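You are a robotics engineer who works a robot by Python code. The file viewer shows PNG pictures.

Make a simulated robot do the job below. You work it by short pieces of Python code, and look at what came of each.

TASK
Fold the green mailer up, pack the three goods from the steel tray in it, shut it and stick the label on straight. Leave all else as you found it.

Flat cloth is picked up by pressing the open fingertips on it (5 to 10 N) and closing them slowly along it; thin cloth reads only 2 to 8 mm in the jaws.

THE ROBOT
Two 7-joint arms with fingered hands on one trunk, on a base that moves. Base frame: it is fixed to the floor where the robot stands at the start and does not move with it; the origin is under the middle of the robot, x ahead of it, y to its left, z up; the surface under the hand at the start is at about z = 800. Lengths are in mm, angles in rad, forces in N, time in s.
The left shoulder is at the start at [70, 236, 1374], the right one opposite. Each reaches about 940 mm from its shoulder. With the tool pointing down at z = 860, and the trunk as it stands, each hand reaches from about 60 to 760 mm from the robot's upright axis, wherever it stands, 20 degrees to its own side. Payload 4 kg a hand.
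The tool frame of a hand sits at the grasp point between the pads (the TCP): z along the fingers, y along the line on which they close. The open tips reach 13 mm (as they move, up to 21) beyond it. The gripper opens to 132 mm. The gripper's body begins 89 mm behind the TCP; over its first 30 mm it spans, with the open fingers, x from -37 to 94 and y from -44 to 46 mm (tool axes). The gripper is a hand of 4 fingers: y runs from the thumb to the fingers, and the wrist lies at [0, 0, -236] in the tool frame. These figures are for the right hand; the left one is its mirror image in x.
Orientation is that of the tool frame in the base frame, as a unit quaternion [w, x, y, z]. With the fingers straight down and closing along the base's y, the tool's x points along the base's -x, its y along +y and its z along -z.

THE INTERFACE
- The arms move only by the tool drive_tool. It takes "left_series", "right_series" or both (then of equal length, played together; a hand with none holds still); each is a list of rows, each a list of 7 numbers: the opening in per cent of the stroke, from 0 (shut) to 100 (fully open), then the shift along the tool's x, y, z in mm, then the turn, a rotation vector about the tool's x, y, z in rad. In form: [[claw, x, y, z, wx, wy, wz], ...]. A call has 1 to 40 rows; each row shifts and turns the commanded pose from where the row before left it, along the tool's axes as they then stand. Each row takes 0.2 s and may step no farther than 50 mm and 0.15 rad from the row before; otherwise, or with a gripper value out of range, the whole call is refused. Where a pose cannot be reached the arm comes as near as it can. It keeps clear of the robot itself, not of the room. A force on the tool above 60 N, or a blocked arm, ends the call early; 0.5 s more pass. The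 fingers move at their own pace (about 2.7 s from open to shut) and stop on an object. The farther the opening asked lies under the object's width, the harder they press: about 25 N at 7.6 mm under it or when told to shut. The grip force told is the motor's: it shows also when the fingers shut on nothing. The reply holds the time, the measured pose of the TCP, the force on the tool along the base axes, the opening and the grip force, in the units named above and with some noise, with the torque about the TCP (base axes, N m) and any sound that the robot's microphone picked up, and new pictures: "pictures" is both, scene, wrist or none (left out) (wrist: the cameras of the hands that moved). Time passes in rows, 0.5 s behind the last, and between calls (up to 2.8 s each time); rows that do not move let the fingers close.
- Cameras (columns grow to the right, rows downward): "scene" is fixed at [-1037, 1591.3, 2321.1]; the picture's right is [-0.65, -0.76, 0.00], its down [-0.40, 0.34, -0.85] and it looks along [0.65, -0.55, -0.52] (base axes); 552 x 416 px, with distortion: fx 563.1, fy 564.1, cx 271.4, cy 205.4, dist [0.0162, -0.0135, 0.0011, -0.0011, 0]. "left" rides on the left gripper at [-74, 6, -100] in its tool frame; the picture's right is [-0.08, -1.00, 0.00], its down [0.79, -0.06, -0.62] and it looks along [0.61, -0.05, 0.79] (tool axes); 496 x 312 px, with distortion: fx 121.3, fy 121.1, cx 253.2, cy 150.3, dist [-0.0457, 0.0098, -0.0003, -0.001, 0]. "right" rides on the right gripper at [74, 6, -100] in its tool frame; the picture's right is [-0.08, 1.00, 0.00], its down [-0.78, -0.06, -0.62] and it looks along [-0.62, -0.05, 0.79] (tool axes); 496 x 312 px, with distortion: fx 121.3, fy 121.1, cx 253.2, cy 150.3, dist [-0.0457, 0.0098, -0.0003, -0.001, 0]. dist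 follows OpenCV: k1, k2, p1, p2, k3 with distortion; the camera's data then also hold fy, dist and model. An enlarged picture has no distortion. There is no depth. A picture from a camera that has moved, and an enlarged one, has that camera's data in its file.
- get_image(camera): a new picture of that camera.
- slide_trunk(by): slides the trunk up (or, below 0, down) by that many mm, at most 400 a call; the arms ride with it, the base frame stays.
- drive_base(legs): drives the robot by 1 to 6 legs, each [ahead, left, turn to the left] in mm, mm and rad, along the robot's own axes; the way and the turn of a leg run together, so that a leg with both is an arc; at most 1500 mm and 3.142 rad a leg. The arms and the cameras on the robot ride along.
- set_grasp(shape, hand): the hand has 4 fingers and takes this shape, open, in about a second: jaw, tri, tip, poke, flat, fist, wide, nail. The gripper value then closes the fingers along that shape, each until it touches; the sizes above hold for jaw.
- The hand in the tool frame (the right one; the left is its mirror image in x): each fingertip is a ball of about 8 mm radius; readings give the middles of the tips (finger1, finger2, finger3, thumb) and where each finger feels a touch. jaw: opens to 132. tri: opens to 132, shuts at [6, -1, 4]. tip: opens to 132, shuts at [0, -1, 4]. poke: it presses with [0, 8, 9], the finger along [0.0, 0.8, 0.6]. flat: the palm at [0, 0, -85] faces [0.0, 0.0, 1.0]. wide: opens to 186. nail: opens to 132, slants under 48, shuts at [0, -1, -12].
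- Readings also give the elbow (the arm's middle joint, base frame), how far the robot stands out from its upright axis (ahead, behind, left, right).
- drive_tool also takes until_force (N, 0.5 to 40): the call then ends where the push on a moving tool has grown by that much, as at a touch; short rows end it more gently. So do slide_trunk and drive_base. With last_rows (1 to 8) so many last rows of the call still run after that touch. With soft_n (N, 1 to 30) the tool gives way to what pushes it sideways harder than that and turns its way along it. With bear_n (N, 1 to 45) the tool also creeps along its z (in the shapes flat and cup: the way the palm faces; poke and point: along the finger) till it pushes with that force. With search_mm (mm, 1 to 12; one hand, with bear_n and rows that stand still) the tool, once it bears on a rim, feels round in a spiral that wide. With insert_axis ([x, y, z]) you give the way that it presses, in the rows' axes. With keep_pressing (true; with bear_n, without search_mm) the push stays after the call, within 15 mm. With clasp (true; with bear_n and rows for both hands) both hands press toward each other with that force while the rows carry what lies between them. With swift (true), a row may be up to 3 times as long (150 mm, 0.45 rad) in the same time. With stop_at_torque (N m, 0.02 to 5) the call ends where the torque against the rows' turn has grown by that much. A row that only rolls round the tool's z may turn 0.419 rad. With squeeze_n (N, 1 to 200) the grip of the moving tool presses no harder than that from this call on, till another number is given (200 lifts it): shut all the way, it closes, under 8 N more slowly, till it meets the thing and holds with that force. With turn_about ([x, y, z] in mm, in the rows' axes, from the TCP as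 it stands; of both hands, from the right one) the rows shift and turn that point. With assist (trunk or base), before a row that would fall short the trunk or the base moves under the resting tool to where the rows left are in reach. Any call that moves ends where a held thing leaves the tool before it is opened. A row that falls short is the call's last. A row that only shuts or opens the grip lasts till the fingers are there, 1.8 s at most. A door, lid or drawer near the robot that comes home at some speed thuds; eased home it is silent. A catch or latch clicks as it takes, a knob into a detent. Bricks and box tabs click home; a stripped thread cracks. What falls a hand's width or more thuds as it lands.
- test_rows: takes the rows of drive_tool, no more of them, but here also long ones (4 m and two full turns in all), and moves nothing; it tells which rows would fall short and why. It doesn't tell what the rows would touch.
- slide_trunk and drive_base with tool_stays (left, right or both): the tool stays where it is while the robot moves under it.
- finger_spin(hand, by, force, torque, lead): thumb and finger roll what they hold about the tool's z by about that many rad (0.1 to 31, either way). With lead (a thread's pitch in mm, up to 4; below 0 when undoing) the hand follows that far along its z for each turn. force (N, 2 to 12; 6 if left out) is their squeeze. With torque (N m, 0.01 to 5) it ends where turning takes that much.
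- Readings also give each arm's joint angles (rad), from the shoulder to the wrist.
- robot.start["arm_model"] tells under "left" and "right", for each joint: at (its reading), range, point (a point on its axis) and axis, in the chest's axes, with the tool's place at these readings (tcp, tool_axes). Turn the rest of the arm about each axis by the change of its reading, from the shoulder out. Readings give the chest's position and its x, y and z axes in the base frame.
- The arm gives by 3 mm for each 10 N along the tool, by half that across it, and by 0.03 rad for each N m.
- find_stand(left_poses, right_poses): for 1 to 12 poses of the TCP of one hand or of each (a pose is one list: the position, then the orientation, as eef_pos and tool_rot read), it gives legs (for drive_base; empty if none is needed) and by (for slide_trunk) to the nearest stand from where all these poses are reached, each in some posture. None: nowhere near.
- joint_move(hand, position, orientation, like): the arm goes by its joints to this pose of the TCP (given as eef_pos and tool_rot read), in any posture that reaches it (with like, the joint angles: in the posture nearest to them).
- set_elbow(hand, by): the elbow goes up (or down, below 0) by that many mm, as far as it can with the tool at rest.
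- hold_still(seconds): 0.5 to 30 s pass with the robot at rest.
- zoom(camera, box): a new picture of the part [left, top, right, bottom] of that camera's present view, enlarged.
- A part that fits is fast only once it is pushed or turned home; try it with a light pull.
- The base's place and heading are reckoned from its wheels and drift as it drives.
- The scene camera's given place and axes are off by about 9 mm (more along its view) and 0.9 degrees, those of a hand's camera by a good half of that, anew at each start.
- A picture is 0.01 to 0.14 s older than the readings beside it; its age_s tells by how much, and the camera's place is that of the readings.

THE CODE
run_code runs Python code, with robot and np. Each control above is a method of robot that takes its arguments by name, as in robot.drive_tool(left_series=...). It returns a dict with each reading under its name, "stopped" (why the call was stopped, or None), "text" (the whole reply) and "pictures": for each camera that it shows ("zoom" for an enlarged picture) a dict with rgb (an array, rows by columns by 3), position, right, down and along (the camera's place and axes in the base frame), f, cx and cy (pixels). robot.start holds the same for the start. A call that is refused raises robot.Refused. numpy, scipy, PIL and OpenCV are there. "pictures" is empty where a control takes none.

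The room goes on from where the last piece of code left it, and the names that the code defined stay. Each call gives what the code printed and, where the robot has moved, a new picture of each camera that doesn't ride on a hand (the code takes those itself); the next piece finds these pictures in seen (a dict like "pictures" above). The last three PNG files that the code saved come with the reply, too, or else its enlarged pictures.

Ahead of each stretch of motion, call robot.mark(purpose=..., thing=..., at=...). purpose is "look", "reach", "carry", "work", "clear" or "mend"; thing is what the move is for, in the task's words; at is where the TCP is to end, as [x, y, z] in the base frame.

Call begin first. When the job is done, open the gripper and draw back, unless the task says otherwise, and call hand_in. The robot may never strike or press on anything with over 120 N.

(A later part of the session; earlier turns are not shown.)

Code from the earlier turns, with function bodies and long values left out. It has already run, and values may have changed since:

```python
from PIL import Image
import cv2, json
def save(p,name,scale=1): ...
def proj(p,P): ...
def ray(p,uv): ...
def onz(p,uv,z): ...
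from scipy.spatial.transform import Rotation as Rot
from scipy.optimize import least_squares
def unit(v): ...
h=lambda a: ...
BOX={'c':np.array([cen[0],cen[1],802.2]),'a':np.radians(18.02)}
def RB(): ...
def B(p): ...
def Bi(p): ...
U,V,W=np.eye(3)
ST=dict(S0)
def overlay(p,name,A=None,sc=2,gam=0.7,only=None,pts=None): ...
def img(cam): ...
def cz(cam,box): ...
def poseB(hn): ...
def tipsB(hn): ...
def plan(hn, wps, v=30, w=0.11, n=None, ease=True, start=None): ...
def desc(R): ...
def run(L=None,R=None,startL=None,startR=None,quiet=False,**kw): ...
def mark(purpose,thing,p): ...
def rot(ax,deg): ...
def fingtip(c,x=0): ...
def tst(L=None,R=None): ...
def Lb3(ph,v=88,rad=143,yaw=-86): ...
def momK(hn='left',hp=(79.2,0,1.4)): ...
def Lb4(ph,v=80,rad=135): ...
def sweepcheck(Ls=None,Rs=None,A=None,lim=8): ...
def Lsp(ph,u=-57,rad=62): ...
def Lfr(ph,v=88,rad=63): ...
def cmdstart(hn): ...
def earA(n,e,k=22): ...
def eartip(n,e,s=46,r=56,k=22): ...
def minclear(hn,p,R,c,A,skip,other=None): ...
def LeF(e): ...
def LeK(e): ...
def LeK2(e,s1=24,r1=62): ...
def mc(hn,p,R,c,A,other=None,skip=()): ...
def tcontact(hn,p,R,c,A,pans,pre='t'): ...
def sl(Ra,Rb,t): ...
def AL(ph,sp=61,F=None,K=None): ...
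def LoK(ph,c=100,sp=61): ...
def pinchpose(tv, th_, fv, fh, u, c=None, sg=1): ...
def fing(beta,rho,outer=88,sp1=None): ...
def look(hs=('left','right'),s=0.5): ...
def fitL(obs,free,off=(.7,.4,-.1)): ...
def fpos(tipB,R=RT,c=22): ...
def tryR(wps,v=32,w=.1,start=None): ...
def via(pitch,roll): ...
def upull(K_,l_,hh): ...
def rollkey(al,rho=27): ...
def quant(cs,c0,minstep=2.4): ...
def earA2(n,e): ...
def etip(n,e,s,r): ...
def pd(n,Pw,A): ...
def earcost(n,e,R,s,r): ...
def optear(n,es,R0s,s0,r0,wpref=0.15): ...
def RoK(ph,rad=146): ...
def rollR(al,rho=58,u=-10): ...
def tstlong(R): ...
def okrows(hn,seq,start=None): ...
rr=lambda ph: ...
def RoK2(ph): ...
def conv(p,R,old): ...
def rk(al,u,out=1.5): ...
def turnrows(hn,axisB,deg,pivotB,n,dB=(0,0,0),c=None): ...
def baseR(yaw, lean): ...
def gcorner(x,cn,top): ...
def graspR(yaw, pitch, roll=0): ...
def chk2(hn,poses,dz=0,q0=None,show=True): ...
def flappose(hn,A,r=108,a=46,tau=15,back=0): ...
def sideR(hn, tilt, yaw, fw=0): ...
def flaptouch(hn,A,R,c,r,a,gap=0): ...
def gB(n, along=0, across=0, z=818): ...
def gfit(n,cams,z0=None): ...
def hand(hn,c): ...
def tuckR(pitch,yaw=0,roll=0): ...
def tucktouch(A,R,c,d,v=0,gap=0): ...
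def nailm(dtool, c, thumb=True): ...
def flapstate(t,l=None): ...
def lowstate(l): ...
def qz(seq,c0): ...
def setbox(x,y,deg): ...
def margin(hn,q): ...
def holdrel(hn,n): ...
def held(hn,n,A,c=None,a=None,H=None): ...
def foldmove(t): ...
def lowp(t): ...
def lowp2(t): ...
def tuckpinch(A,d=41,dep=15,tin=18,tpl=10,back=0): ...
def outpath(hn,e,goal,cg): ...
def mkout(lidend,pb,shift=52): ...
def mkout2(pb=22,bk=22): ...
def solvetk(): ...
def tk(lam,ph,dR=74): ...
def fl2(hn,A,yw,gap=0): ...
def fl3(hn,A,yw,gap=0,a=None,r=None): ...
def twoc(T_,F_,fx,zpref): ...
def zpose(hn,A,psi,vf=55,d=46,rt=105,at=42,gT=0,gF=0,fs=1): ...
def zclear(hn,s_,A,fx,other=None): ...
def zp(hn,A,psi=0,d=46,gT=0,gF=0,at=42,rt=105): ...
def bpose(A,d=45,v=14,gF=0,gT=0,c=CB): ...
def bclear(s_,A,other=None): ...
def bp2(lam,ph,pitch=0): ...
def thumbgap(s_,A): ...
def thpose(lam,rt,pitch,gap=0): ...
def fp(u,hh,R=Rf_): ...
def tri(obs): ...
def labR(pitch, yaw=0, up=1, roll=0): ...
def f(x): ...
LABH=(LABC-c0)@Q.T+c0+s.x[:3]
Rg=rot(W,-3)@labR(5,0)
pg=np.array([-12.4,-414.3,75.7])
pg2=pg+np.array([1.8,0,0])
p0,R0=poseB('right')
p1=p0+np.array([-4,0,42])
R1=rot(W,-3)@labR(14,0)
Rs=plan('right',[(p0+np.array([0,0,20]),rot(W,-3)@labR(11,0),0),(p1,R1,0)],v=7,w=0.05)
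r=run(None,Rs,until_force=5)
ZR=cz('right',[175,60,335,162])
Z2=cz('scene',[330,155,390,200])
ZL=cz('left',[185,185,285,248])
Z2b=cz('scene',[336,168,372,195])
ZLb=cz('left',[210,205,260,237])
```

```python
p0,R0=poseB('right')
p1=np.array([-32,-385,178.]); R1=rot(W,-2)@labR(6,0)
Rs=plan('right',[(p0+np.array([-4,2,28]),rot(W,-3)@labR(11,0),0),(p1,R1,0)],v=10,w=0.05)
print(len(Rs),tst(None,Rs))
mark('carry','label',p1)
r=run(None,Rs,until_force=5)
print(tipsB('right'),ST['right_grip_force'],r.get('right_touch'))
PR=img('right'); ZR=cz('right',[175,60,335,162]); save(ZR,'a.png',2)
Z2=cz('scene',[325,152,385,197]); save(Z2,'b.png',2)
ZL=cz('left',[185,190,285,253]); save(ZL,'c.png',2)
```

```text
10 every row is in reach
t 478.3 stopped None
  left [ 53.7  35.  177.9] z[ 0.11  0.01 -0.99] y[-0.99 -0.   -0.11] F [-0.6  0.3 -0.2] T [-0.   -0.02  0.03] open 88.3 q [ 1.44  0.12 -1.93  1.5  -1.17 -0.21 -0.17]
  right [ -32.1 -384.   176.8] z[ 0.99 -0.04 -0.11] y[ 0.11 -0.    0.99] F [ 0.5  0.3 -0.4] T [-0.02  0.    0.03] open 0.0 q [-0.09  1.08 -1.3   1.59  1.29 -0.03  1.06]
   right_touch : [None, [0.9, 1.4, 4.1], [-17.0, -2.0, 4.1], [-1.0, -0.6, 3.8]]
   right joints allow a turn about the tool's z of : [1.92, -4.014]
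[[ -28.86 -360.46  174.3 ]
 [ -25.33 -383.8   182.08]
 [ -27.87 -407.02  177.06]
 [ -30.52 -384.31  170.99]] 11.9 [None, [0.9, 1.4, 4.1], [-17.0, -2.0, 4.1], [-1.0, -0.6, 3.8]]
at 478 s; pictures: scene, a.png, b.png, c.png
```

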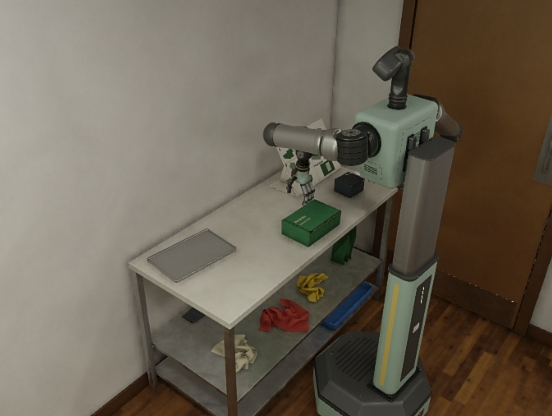

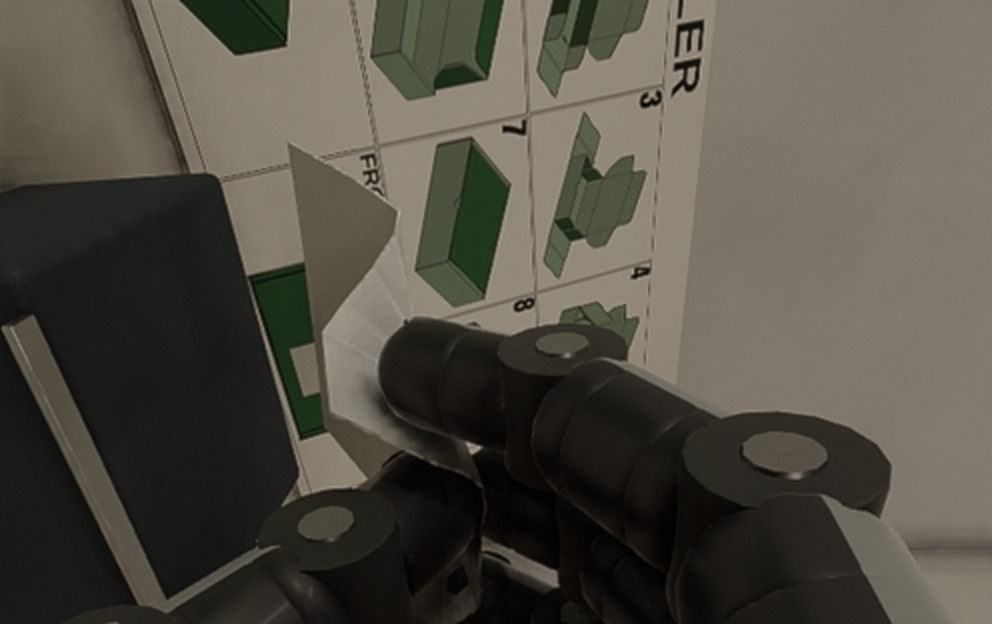

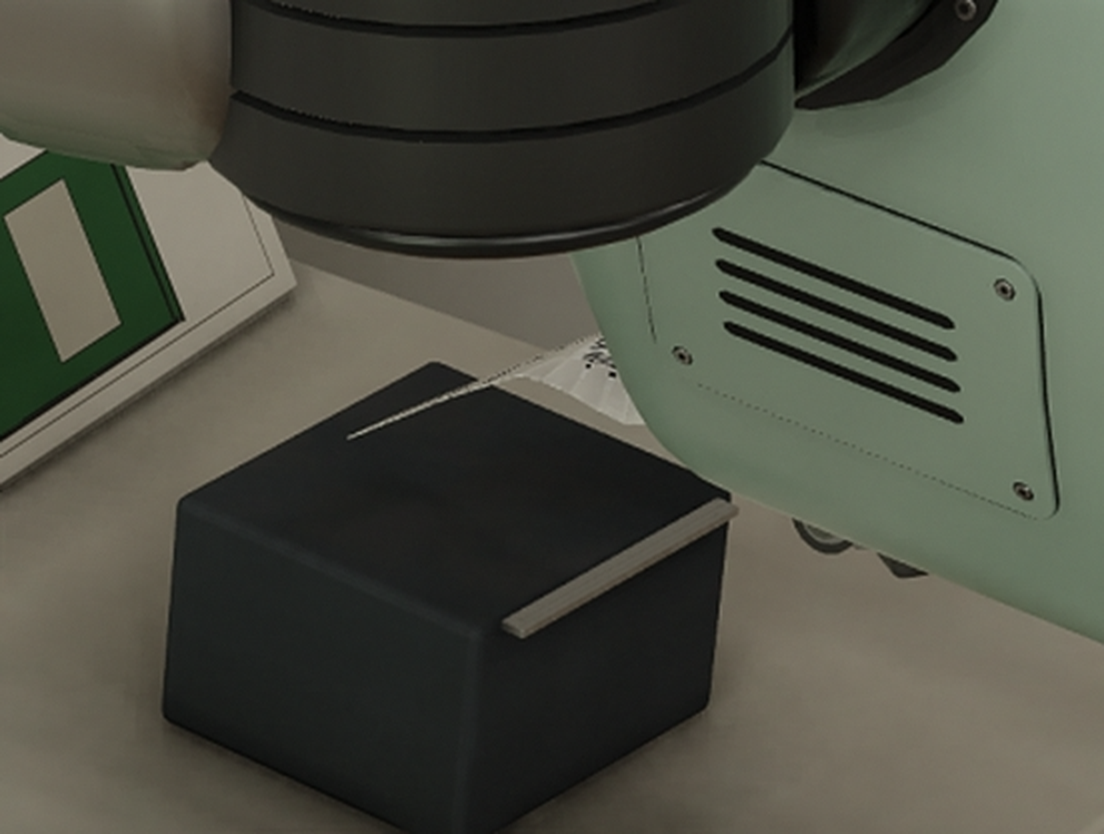

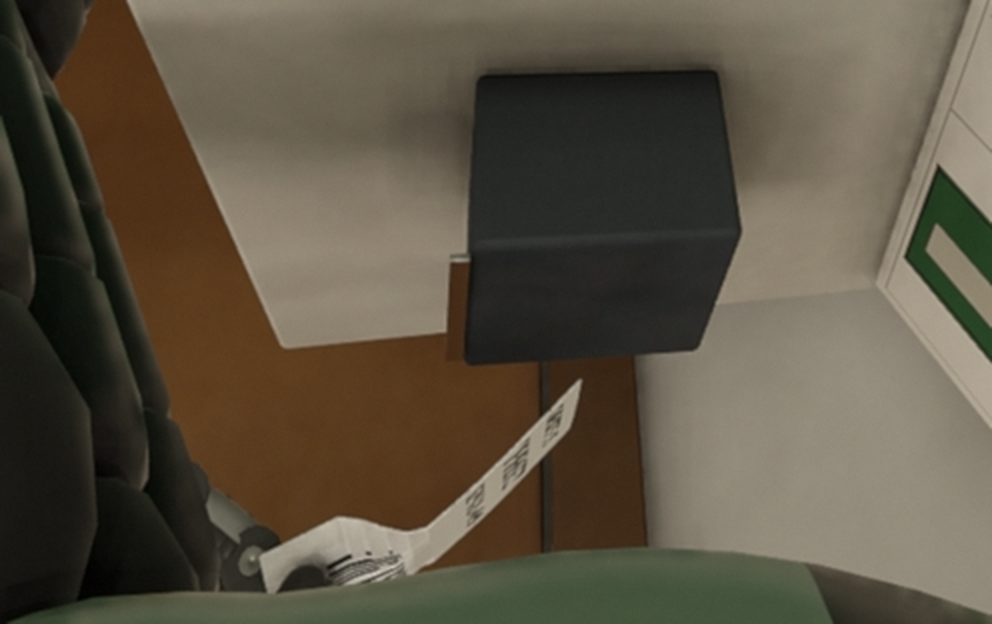

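```python
pr,Rr=poseB('right')
for nm,o in [('farL',[(Z2,(347,438)),(ZL,(581,379)),(ZR,(288,142))]),('farL',[(Z2,(347,438)),(ZL,(581,379))]),('farL',[(Z2,(347,438)),(ZR,(288,142))]),('farR',[(Z2,(463,389)),(ZL,(571,431))]),('kinkL',[(Z2,(523,375)),(ZL,(418,529)),(ZR,(398,210))])]:
    P,e=tri(o); print(nm,Bi(P).round(1),e,'tool',((Bi(P)-pr)@Rr).round(1))
ZLb=cz('left',[205,218,255,250]); save(ZLb,'a.png',2)
Z1=cz('scene',[277,195,347,250]); overlay(Z1,'b.png',only=['lid','sL','sR','F','oL'])
ZLc=cz('left',[115,25,285,185]); save(ZLc,'c.png',2); print(ZLc['rgb'].shape)
```

```text
farL [  61.8 -345.2  127.6] [1.8, 2.4, 1.7] tool [ 42.2 -38.6  97.2]
farL [  60.5 -339.7  130.8] [1.2, 1.2] tool [ 47.7 -35.5  95.4]
farL [  64.4 -346.3  125.1] [0.2, 0.2] tool [ 41.2 -40.8 100.2]
farR [  57.6 -390.7  128.9] [3.2, 3.2] tool [ -3.4 -37.6  94.6]
kinkL [   8.6 -347.7  165.2] [1.5, 1.9, 1.7] tool [37.8 -7.1 40.3]
(312, 496, 3)
at 478 s; pictures: a.png, b.png, c.png
```

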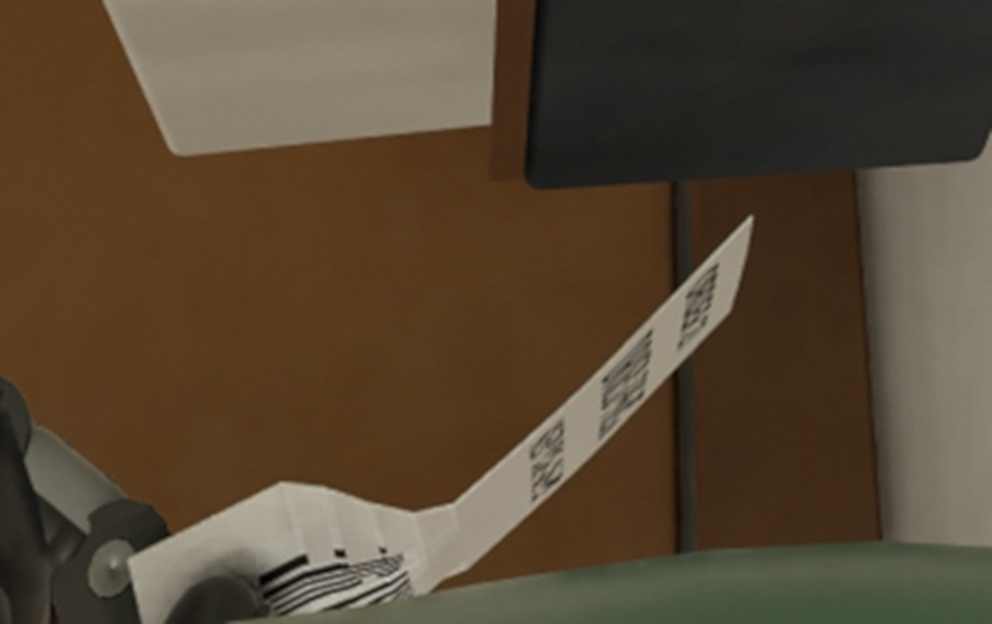

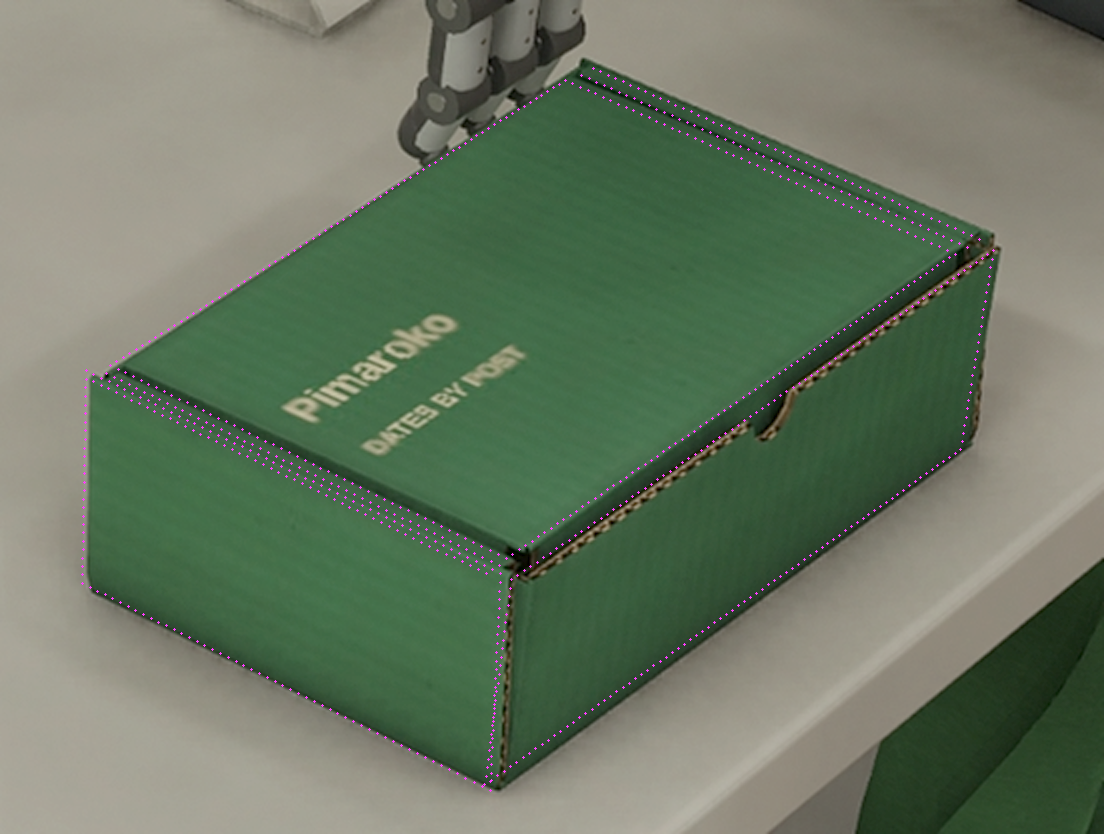

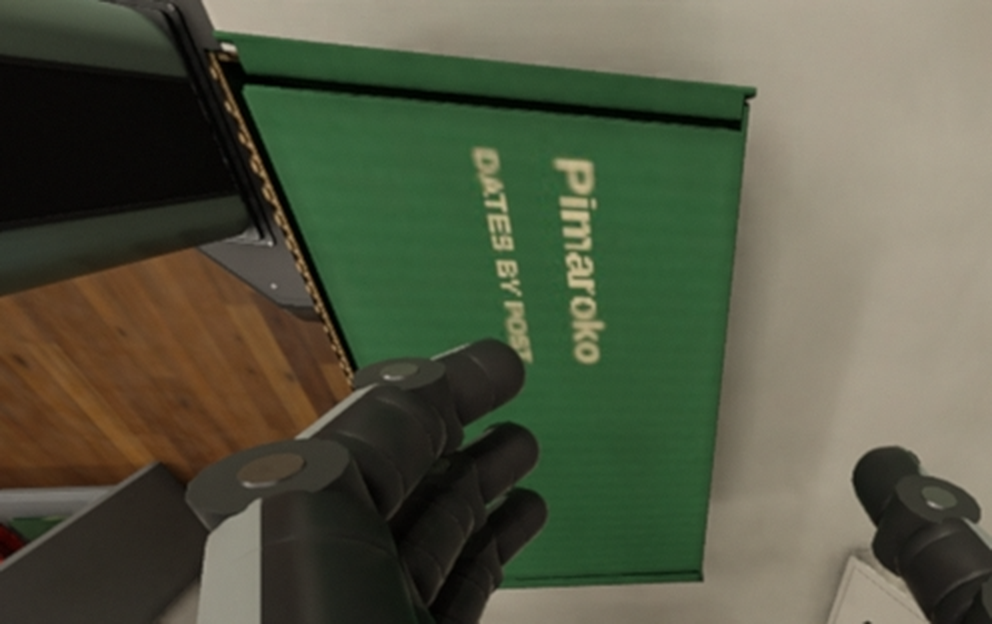

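```python
TC=[(90,377),(584,59),(992,233),(511,571)]
Pc=np.array([Bi(onz(Z1,h(a),800.9+80.2)) for a in TC]); print(Pc.round(1),Pc.mean(0))
d1=(Pc[0]-Pc[3])+(Pc[1]-Pc[2]); d2=(Pc[0]-Pc[1])+(Pc[3]-Pc[2]); print(np.degrees(np.arctan2(d1[1],d1[0])),np.degrees(np.arctan2(-d2[0],d2[1])))
ph=np.array([-39,-22,153.]); Rh=labR(6,0)
Rs=plan('right',[((-46,-200,174),rot(W,-1)@labR(6,0),0),((-42,-70,165),Rh,0),(ph,Rh,0)],v=30,w=0.08); n=len(Rs)
Ls=plan('left',[((88,72,172),tuckR(8),None)],n=10); Ls+= [Ls[-1]]*(n-10)
chk2('right',Rs[::3]+[Rs[-1]]); sweepcheck(Ls,Rs,lim=20)
t_=tst(Ls,Rs); print(n,t_)
```

```text
[[  77.5  124.    80.2]
 [  80.9 -124.3   80.2]
 [ -78.5 -127.5   80.2]
 [ -82.2  119.1   80.2]] [-0.58 -2.17 80.2 ]
1.4425717432141931 0.8098414865737608
   [ -33. -375.  177.] 0.0 [-0.4   0.98 -0.81  1.66  1.05  0.11  0.93] elbow [-458. -461.  453.] wrist [-268. -367.  203.]
   [ -42. -299.  176.] 0.0 [-0.47  0.82 -0.72  1.77  0.97  0.14  0.69] elbow [-489. -424.  421.] wrist [-276. -292.  202.]
   [ -46. -215.  174.] 0.0 [-0.47  0.64 -0.75  1.81  0.92  0.16  0.47] elbow [-506. -374.  386.] wrist [-281. -211.  199.]
   [ -45. -131.  171.] 0.0 [-0.44  0.45 -0.8   1.79  0.89  0.18  0.29] elbow [-511. -314.  355.] wrist [-279. -129.  195.]
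   [-41. -48. 161.] 0.0 [-0.4   0.25 -0.85  1.67  0.88  0.23  0.17] elbow [-505. -246.  333.] wrist [-276.  -48.  185.]
   [-39. -22. 153.] 0.0 [-0.38  0.18 -0.87  1.61  0.88  0.26  0.15] elbow [-500. -222.  328.] wrist [-274.  -22.  178.]
15 every row is in reach
at 478 s; pictures: scene
```

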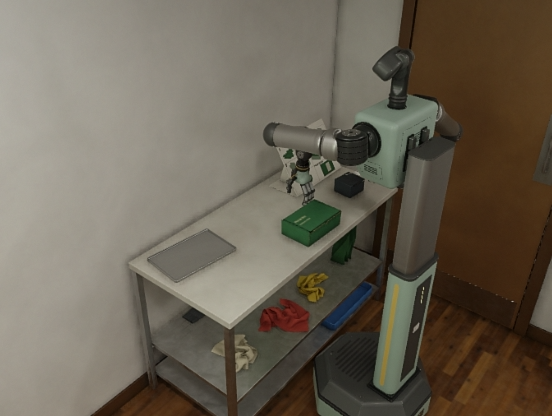

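```python
BOX['c']=B([-0.6,-2.2,0]); BOX['a']=BOX['a']+np.radians(1.0)
ph=np.array([-39,-21,155.]); Rh=labR(6,0)
Rs=plan('right',[((-47,-200,175),rot(W,-1.5)@labR(6,0),0),((-42,-70,167),Rh,0),(ph,Rh,0)],v=28,w=0.08); n=len(Rs)
Ls=plan('left',[((88,72,172),tuckR(8),None)],n=10); Ls+= [Ls[-1]]*(n-10)
t_=tst(Ls,Rs); print(n,t_)
mark('carry','label',ph)
r=run(Ls,Rs)
print(tipsB('right'),ST['right_grip_force'],r.get('right_touch'))
PL=img('left'); ZR=cz('right',[150,40,335,157]); save(ZR,'a.png',2)
Z1=cz('scene',[277,187,347,240]); save(Z1,'b.png',2)
ZL=cz('left',[170,110,320,204]); save(ZL,'c.png',2)
```

```text
16 every row is in reach
t 482.6 stopped None
  left [ 89.1  72.8 172.6] z[ 0.14 -0.01 -0.99] y[-0.99  0.01 -0.14] F [-0.1  0.1  0.3] T [-0.   -0.01 -0.02] open 88.3 q [ 1.44  0.2  -1.95  1.47 -1.11 -0.22 -0.26]
  right [-40.5 -21.  157.4] z[ 0.99  0.   -0.1 ] y[ 0.1  -0.    0.99] F [-0.8  0.5  0.1] T [-0.01 -0.05  0.02] open 0.0 q [-0.18  0.33 -1.22  1.58  1.2   0.09  0.32]
   right_touch : [None, [0.0, 1.8, 3.9], [-16.7, -0.8, 4.1], [-1.7, 0.1, 3.4]]
   left joints allow a turn about the tool's z of : [3.142, -3.491]
   right joints allow a turn about the tool's z of : [3.142, -3.316]
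[[-38.22   2.58 155.01]
 [-33.84 -20.63 162.75]
 [-35.28 -43.92 158.92]
 [-38.11 -20.91 150.52]] 12.2 [None, [0.0, 1.8, 3.9], [-16.7, -0.8, 4.1], [-1.7, 0.1, 3.4]]
at 483 s; pictures: scene, a.png, b.png, c.png
```

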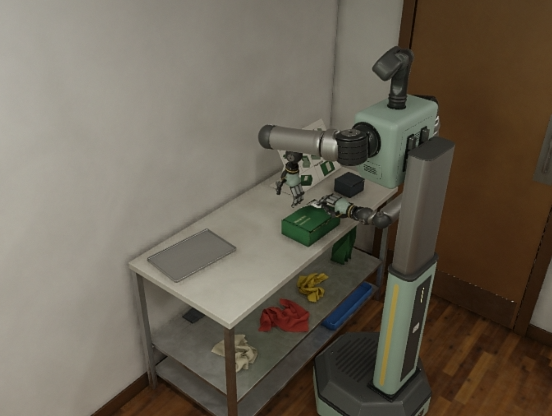

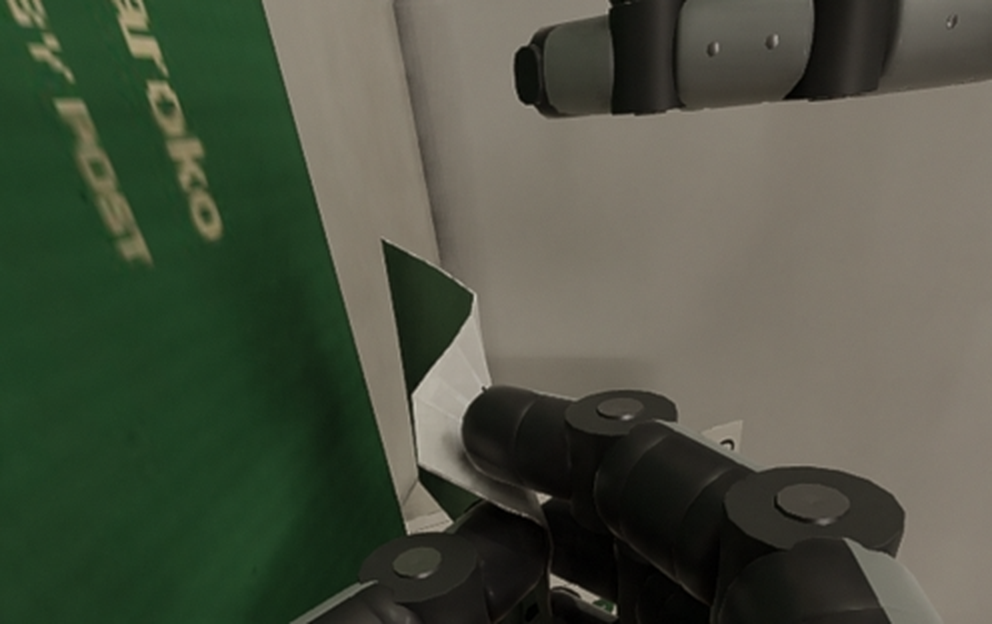

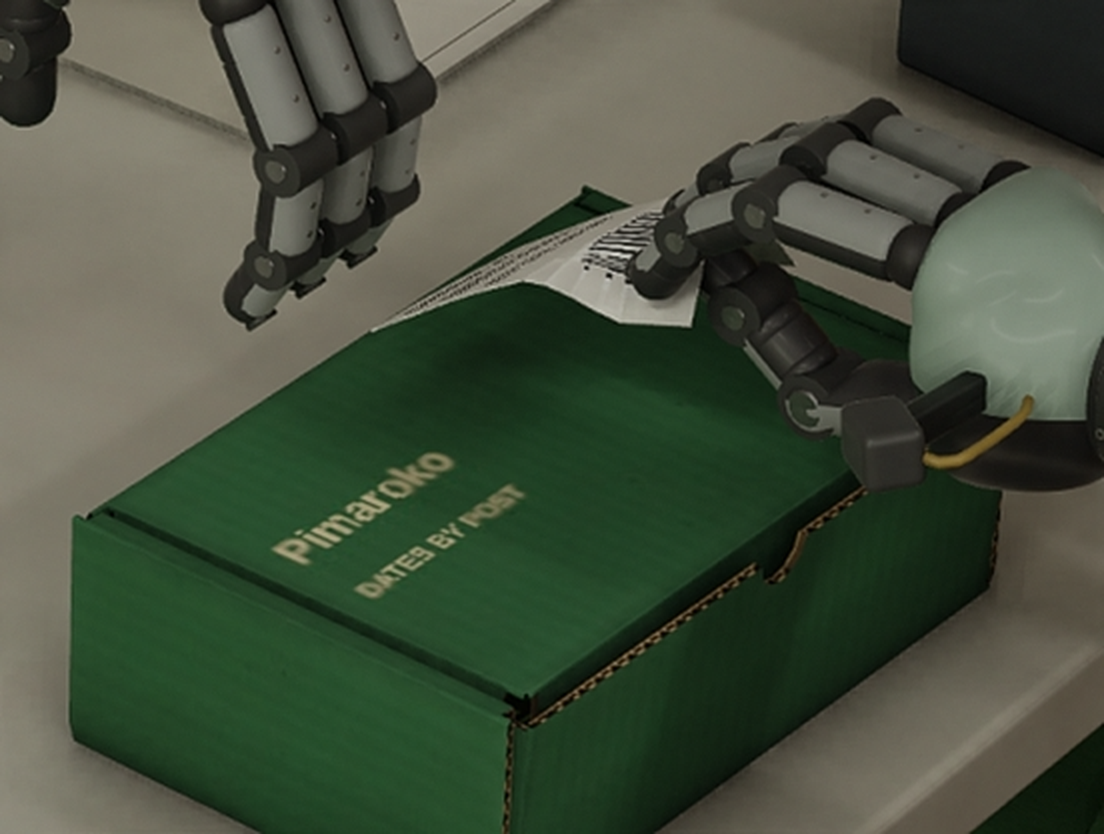

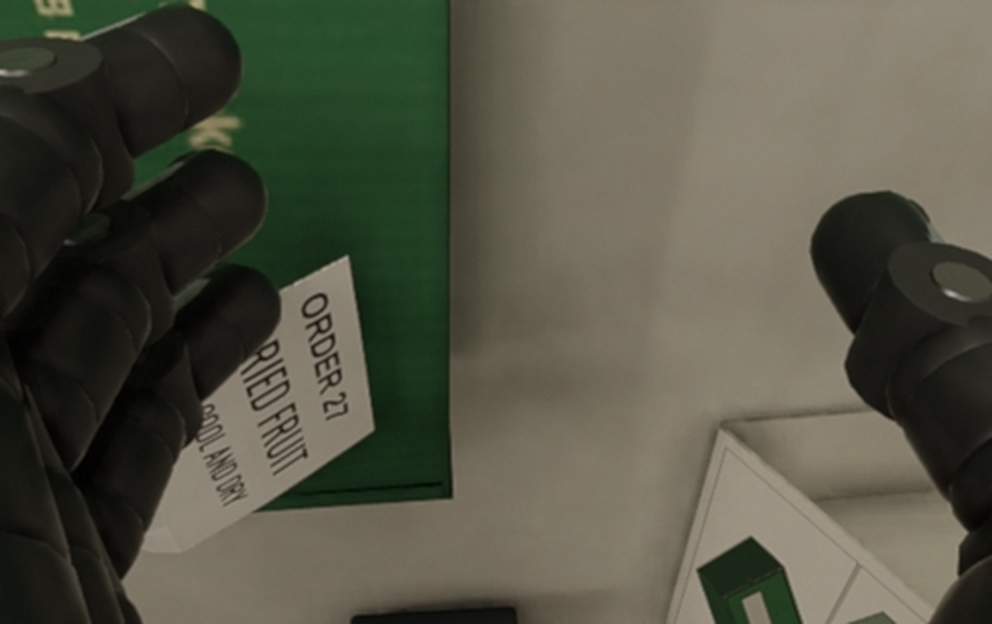

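```python
for nm,o in [('farL',[(Z1,(370,331)),(ZL,(347,255)),(ZR,(382,237))]),('farL',[(Z1,(370,331)),(ZL,(347,255))]),('farL',[(ZR,(382,237)),(ZL,(347,255))]),('farR',[(ZR,(419,481)),(ZL,(374,429))])]:
    P,e=tri(o); print(nm,Bi(P).round(1),e,((proj(Z1,P)[0]+.5)*2-.5).round())
ZLw=cz('left',[110,30,390,206]); ZRw=cz('right',[60,0,320,164])
def ov(p,name,pts=None): return overlay(p,name,only=['lid','sL','sR','F','oL','oR'],pts=pts)
ov(ZLw,'a.png'); ov(ZRw,'b.png')
ZRn=cz('right',[205,105,265,143]); im=np.asarray(ZRn['rgb']).astype(np.uint8); im=cv2.resize(im,None,fx=2,fy=2,interpolation=cv2.INTER_CUBIC); Image.fromarray((255*(im/255.)**.6).astype(np.uint8)).save('c.png')
```

```text
farL [ 50.2  19.9 107.3] [2.1, 2.5, 1.6] [377. 331.]
farL [ 49.9  21.5 109.9] [1.9, 1.9] [374. 327.]
farL [ 48.7  19.2 107.3] [1.6, 1.6] [382. 332.]
farR [ 50.9 -57.1 100.5] [1.9, 1.9] [531. 247.]
at 483 s; pictures: a.png, b.png, c.png
```

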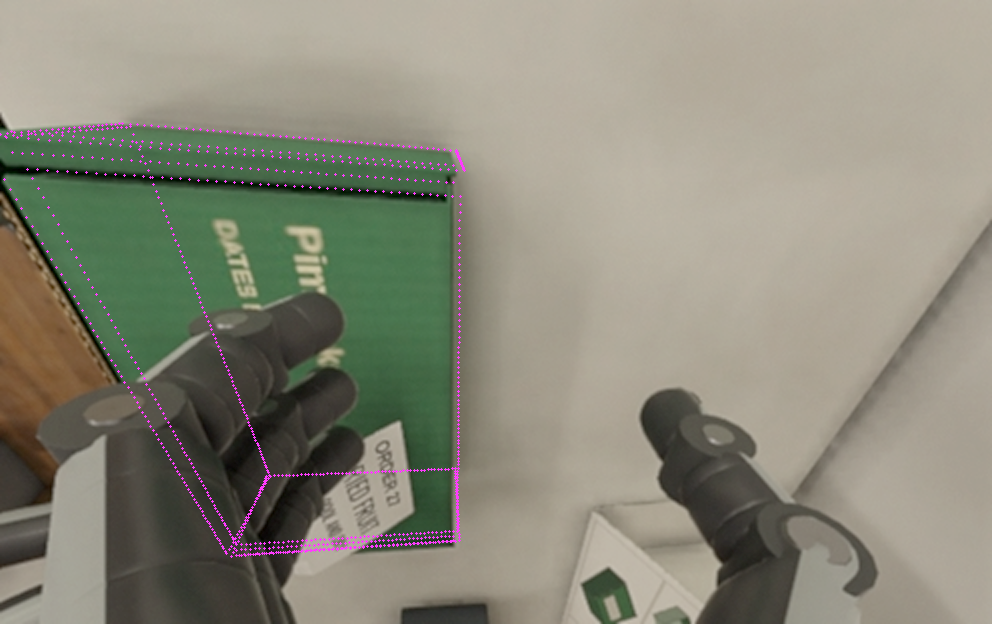

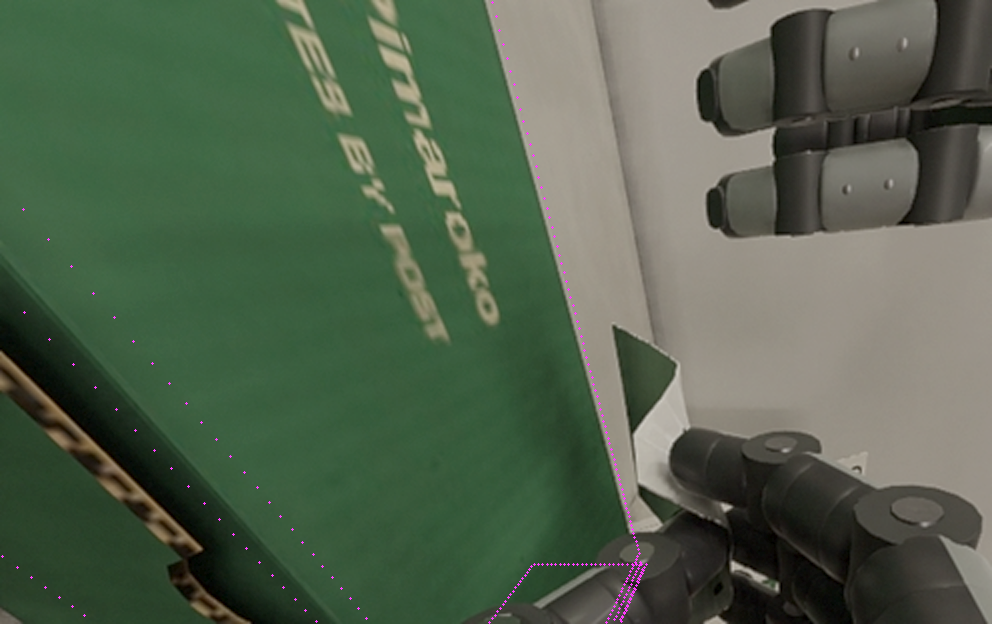

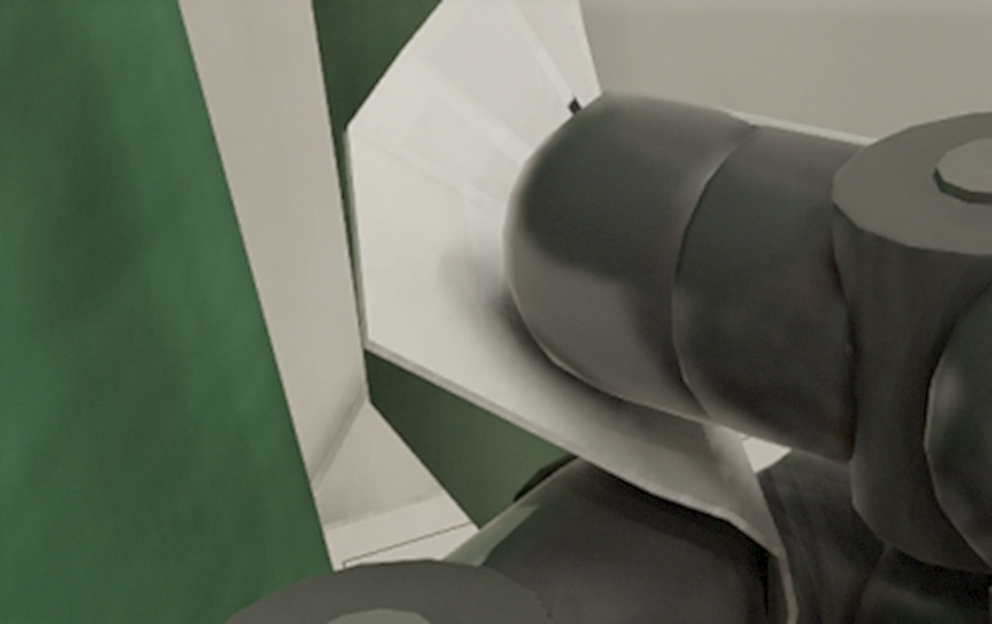

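```python
HL=81.2
def rect(p,hh=HL,u0=-95,u1=95,v0=-135,v1=135,s=4):
    uu=np.linspace(u1,u0,int((u1-u0)*s)+1); vv=np.linspace(v1,v0,int((v1-v0)*s)+1); Vg,Ug=np.meshgrid(vv,uu)
    uv=proj(p,B(np.c_[Ug.ravel(),Vg.ravel(),np.full(Ug.size,hh)])).reshape(*Ug.shape,2).astype(np.float32)
    im=cv2.remap(np.asarray(p['rgb']).astype(np.uint8),uv[...,0],uv[...,1],cv2.INTER_CUBIC); return (255*(im/255.)**.7).astype(np.uint8)
def lidpt(p,uv,hh=HL): return Bi(onz(p,h(uv),800.9+hh))
F={'o2':(441,461),'o1':(397,490),'B':(449,541),'a':(352,519)}
FP={k:lidpt(Z1,v) for k,v in F.items()}; print(FP)
a=rect(Z1,u0=-30,u1=90,v0=0,v1=130,s=4); b=rect(ZRw,u0=-30,u1=90,v0=0,v1=130,s=4); c=rect(ZLw,u0=-30,u1=90,v0=0,v1=130,s=4)
def grid(im,s=4,step=10):
    im=im.copy(); im[::s*step,:,2]=200; im[:,::s*step,2]=200; return im
Image.fromarray(np.vstack([np.hstack([grid(a),grid(b)]),np.hstack([grid(c),grid(a)*0])])).save('a.png')
```

```text
{'o2': array([16.32, 31.01, 81.2 ]), 'o1': array([16.49, 51.93, 81.2 ]), 'B': array([-11.71,  63.32,  81.2 ]), 'a': array([16.87, 72.84, 81.2 ])}
at 483 s; pictures: a.png
```

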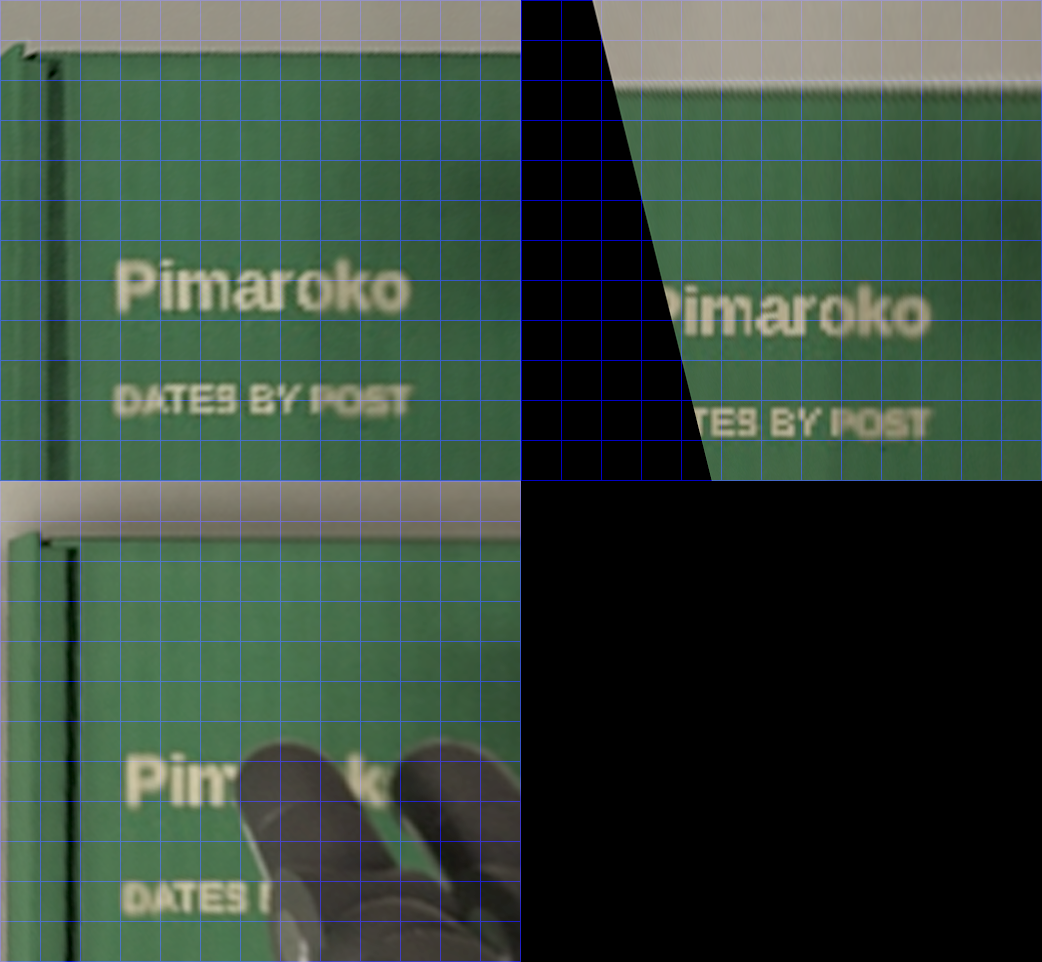

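```python
def regcam(p,pts,lines=()):
    def mk(x,p=p):
        q=dict(p); Q=Rot.from_rotvec(x[3:]/100).as_matrix(); q['position']=p['position']+x[:3]
        for k in('right','down','along'): q[k]=Q@p[k]
        return q
    def f(x):
        q=mk(x); r=[]
        for uv,P in pts:
            Pw=B(P); r+=list((proj(q,Pw)[0]-np.array(h(uv)))*((Pw-q['position'])@q['along'])/q['f'])
        for uv,P,d in lines:
            n=unit(np.cross(ray(q,h(uv)),RB()@d)); r.append(n@(B(P)-q['position']))
        return np.r_[r,.1*x[:3],1.0*x[3:]]
    s=least_squares(f,np.zeros(6)); print('shift',(s.x[:3]@RB()).round(1),'rot deg',np.degrees(s.x[3:]/100@RB()).round(2),'res',s.fun[:-6].round(1)); return lambda p_:mk(s.x,p_)
notch=lidpt(Z1,(755,565),79); print(notch)
fR=regcam(ZRw,[((487,305),FP['o2']),((461,232),FP['o1']),((355,157),FP['B']),((425,150),FP['a']),((203,551),notch)],[((487,0),[78,0,80.3],V),((630,532),[78,0,80.3],V)])
fL=regcam(ZLw,[((322,229),[24.5,101,HL]),((213,220),[-14,101.5,HL]),((455,151),[79,124,80]),((454,545),[79.5,-124,80])])
for nm,o in [('farL',[(Z1,(370,331)),(fL(ZL),(347,255)),(fR(ZR),(382,237))]),('farL',[(fL(ZL),(347,255)),(fR(ZR),(382,237))]),('farR',[(fR(ZRn),(369,402)),(fL(ZL),(374,429))])]:
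    P,e=tri(o); print(nm,Bi(P).round(1),e,((proj(Z1,P)[0]+.5)*2-.5).round())
Z1n=cz('scene',[295,195,330,221]); save(Z1n,'a.png',2); print(((proj(Z1n,P)[0]+.5)*2-.5).round())
```

```text
[-84.74  11.9   79.  ]
shift [2.5 0.6 1.8] rot deg [ 0.01 -0.06  0.11] res [ 0.7  3.  -0.6  0.   1.3  3.  -0.6 -4.8 -0.5 -1.3 -0.3  0. ]
shift [ 0.9 -0.3 -4.2] rot deg [-0.12 -0.28 -0.14] res [-1.5 -2.9 -0.5 -1.8  0.3  4.7  1.7  0.1]
farL [ 51.1  21.5 108.4] [0.7, 0.7, 0.0] [371. 329.]
farL [ 50.8  21.3 108.7] [0.3, 0.3] [372. 329.]
farR [ 52.4 -54.5 101.6] [0.1, 0.1] [522. 246.]
[475. 249.]
at 483 s; pictures: a.png
```

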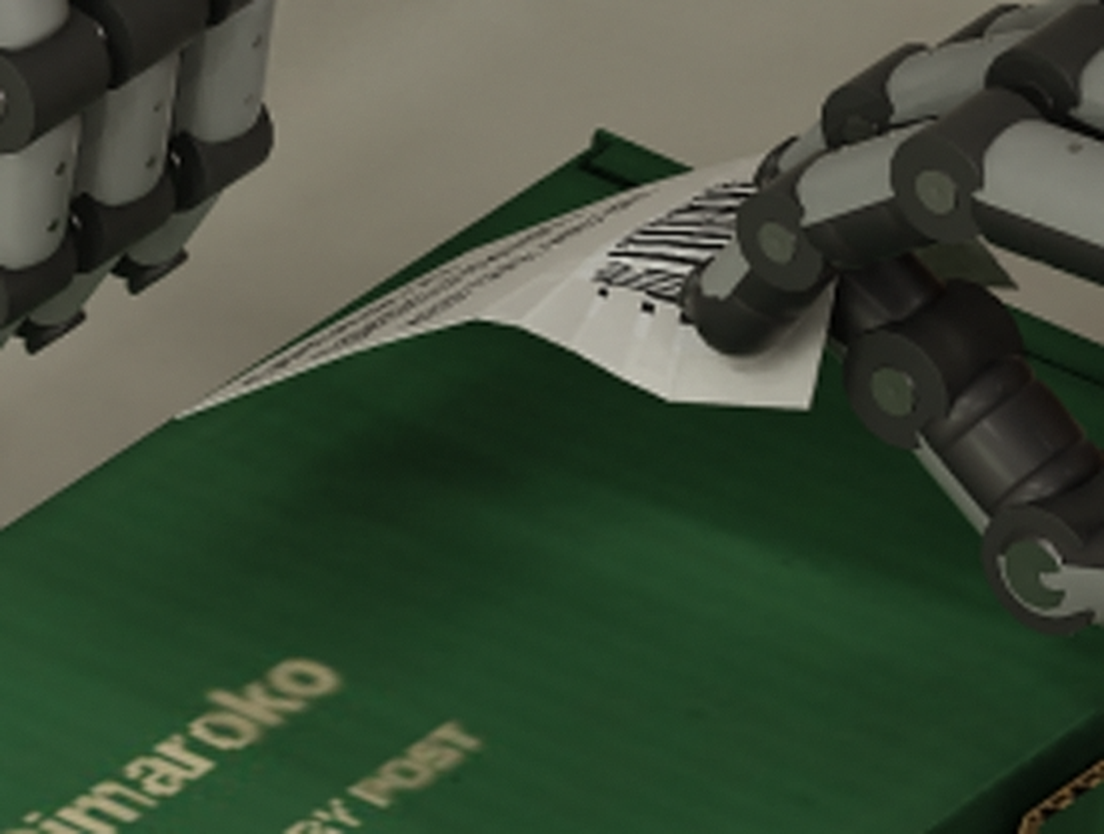

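```python
p0,R0=poseB('right'); E0=np.array([51.8,-16.5,105.]); E1=np.array([55,-21,85.5]); Q=rot(W,-1.0)@rot(U,-5.1)
p1=E1+Q@(p0-E0); R1=Q@R0; print(p1,desc(R1))
RLp=tuckR(8)
def lpress(u,v,hh,R=RLp): return np.array([u,v,hh])-R@fingtip(67)
Ls=plan('left',[(lpress(50,15,145),RLp,None),(lpress(50,-21,120),RLp,None)],v=16); n=len(Ls)
Rs=plan('right',[(p1+[-1,1,8],R1,0),(p1,R1,0)],n=n)
sweepcheck(Ls,Rs,lim=14); t_=tst(Ls,Rs); print(n,t_)
mark('carry','label',p1)
r=run(Ls,Rs)
print(tipsB('left'))
ZR=cz('right',[150,40,335,157]); save(ZR,'a.png',2)
Z1=cz('scene',[277,187,347,240]); save(Z1,'b.png',2)
ZL=cz('left',[150,60,350,186]); save(ZL,'c.png',2)
```

```text
[-37.3  -19.24 138.1 ] z[ 0.99 -0.02 -0.1 ] y[0.1  0.08 0.99]
7 right [-37. -19. 140.] F/t2:13.8
8 right [-37. -19. 138.] F/t2:12.3 lid/t2:13.0 tuck/t2:13.6
9 every row is in reach
t 484.7 stopped None
  left [100.2 -21.  131.7] z[ 0.14  0.   -0.99] y[-0.99 -0.   -0.14] F [-0.2 -0.3 -0.9] T [ 0.03 -0.    0.01] open 88.3 q [ 1.33 -0.11 -1.97  1.04 -1.09 -0.16 -0.33]
  right [-38.1 -20.8 136.5] z[ 0.99 -0.02 -0.1 ] y[0.1  0.08 0.99] F [-0.9  0.1  0.1] T [0.02 0.02 0.03] open 0.0 q [-0.17  0.27 -1.2   1.47  1.21  0.11  0.29]
   right_touch : [None, [0.2, 1.1, 4.0], [-16.9, -0.6, 3.4], [-1.2, -0.7, 3.5]]
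   left joints allow a turn about the tool's z of : [3.142, -4.887]
   right joints allow a turn about the tool's z of : [3.142, -3.316]
[[ 49.06   2.36 119.6 ]
 [ 49.61 -20.74 119.91]
 [ 49.33 -44.64 120.3 ]
 [154.13 -21.09 135.68]]
at 485 s; pictures: scene, a.png, b.png, c.png
```

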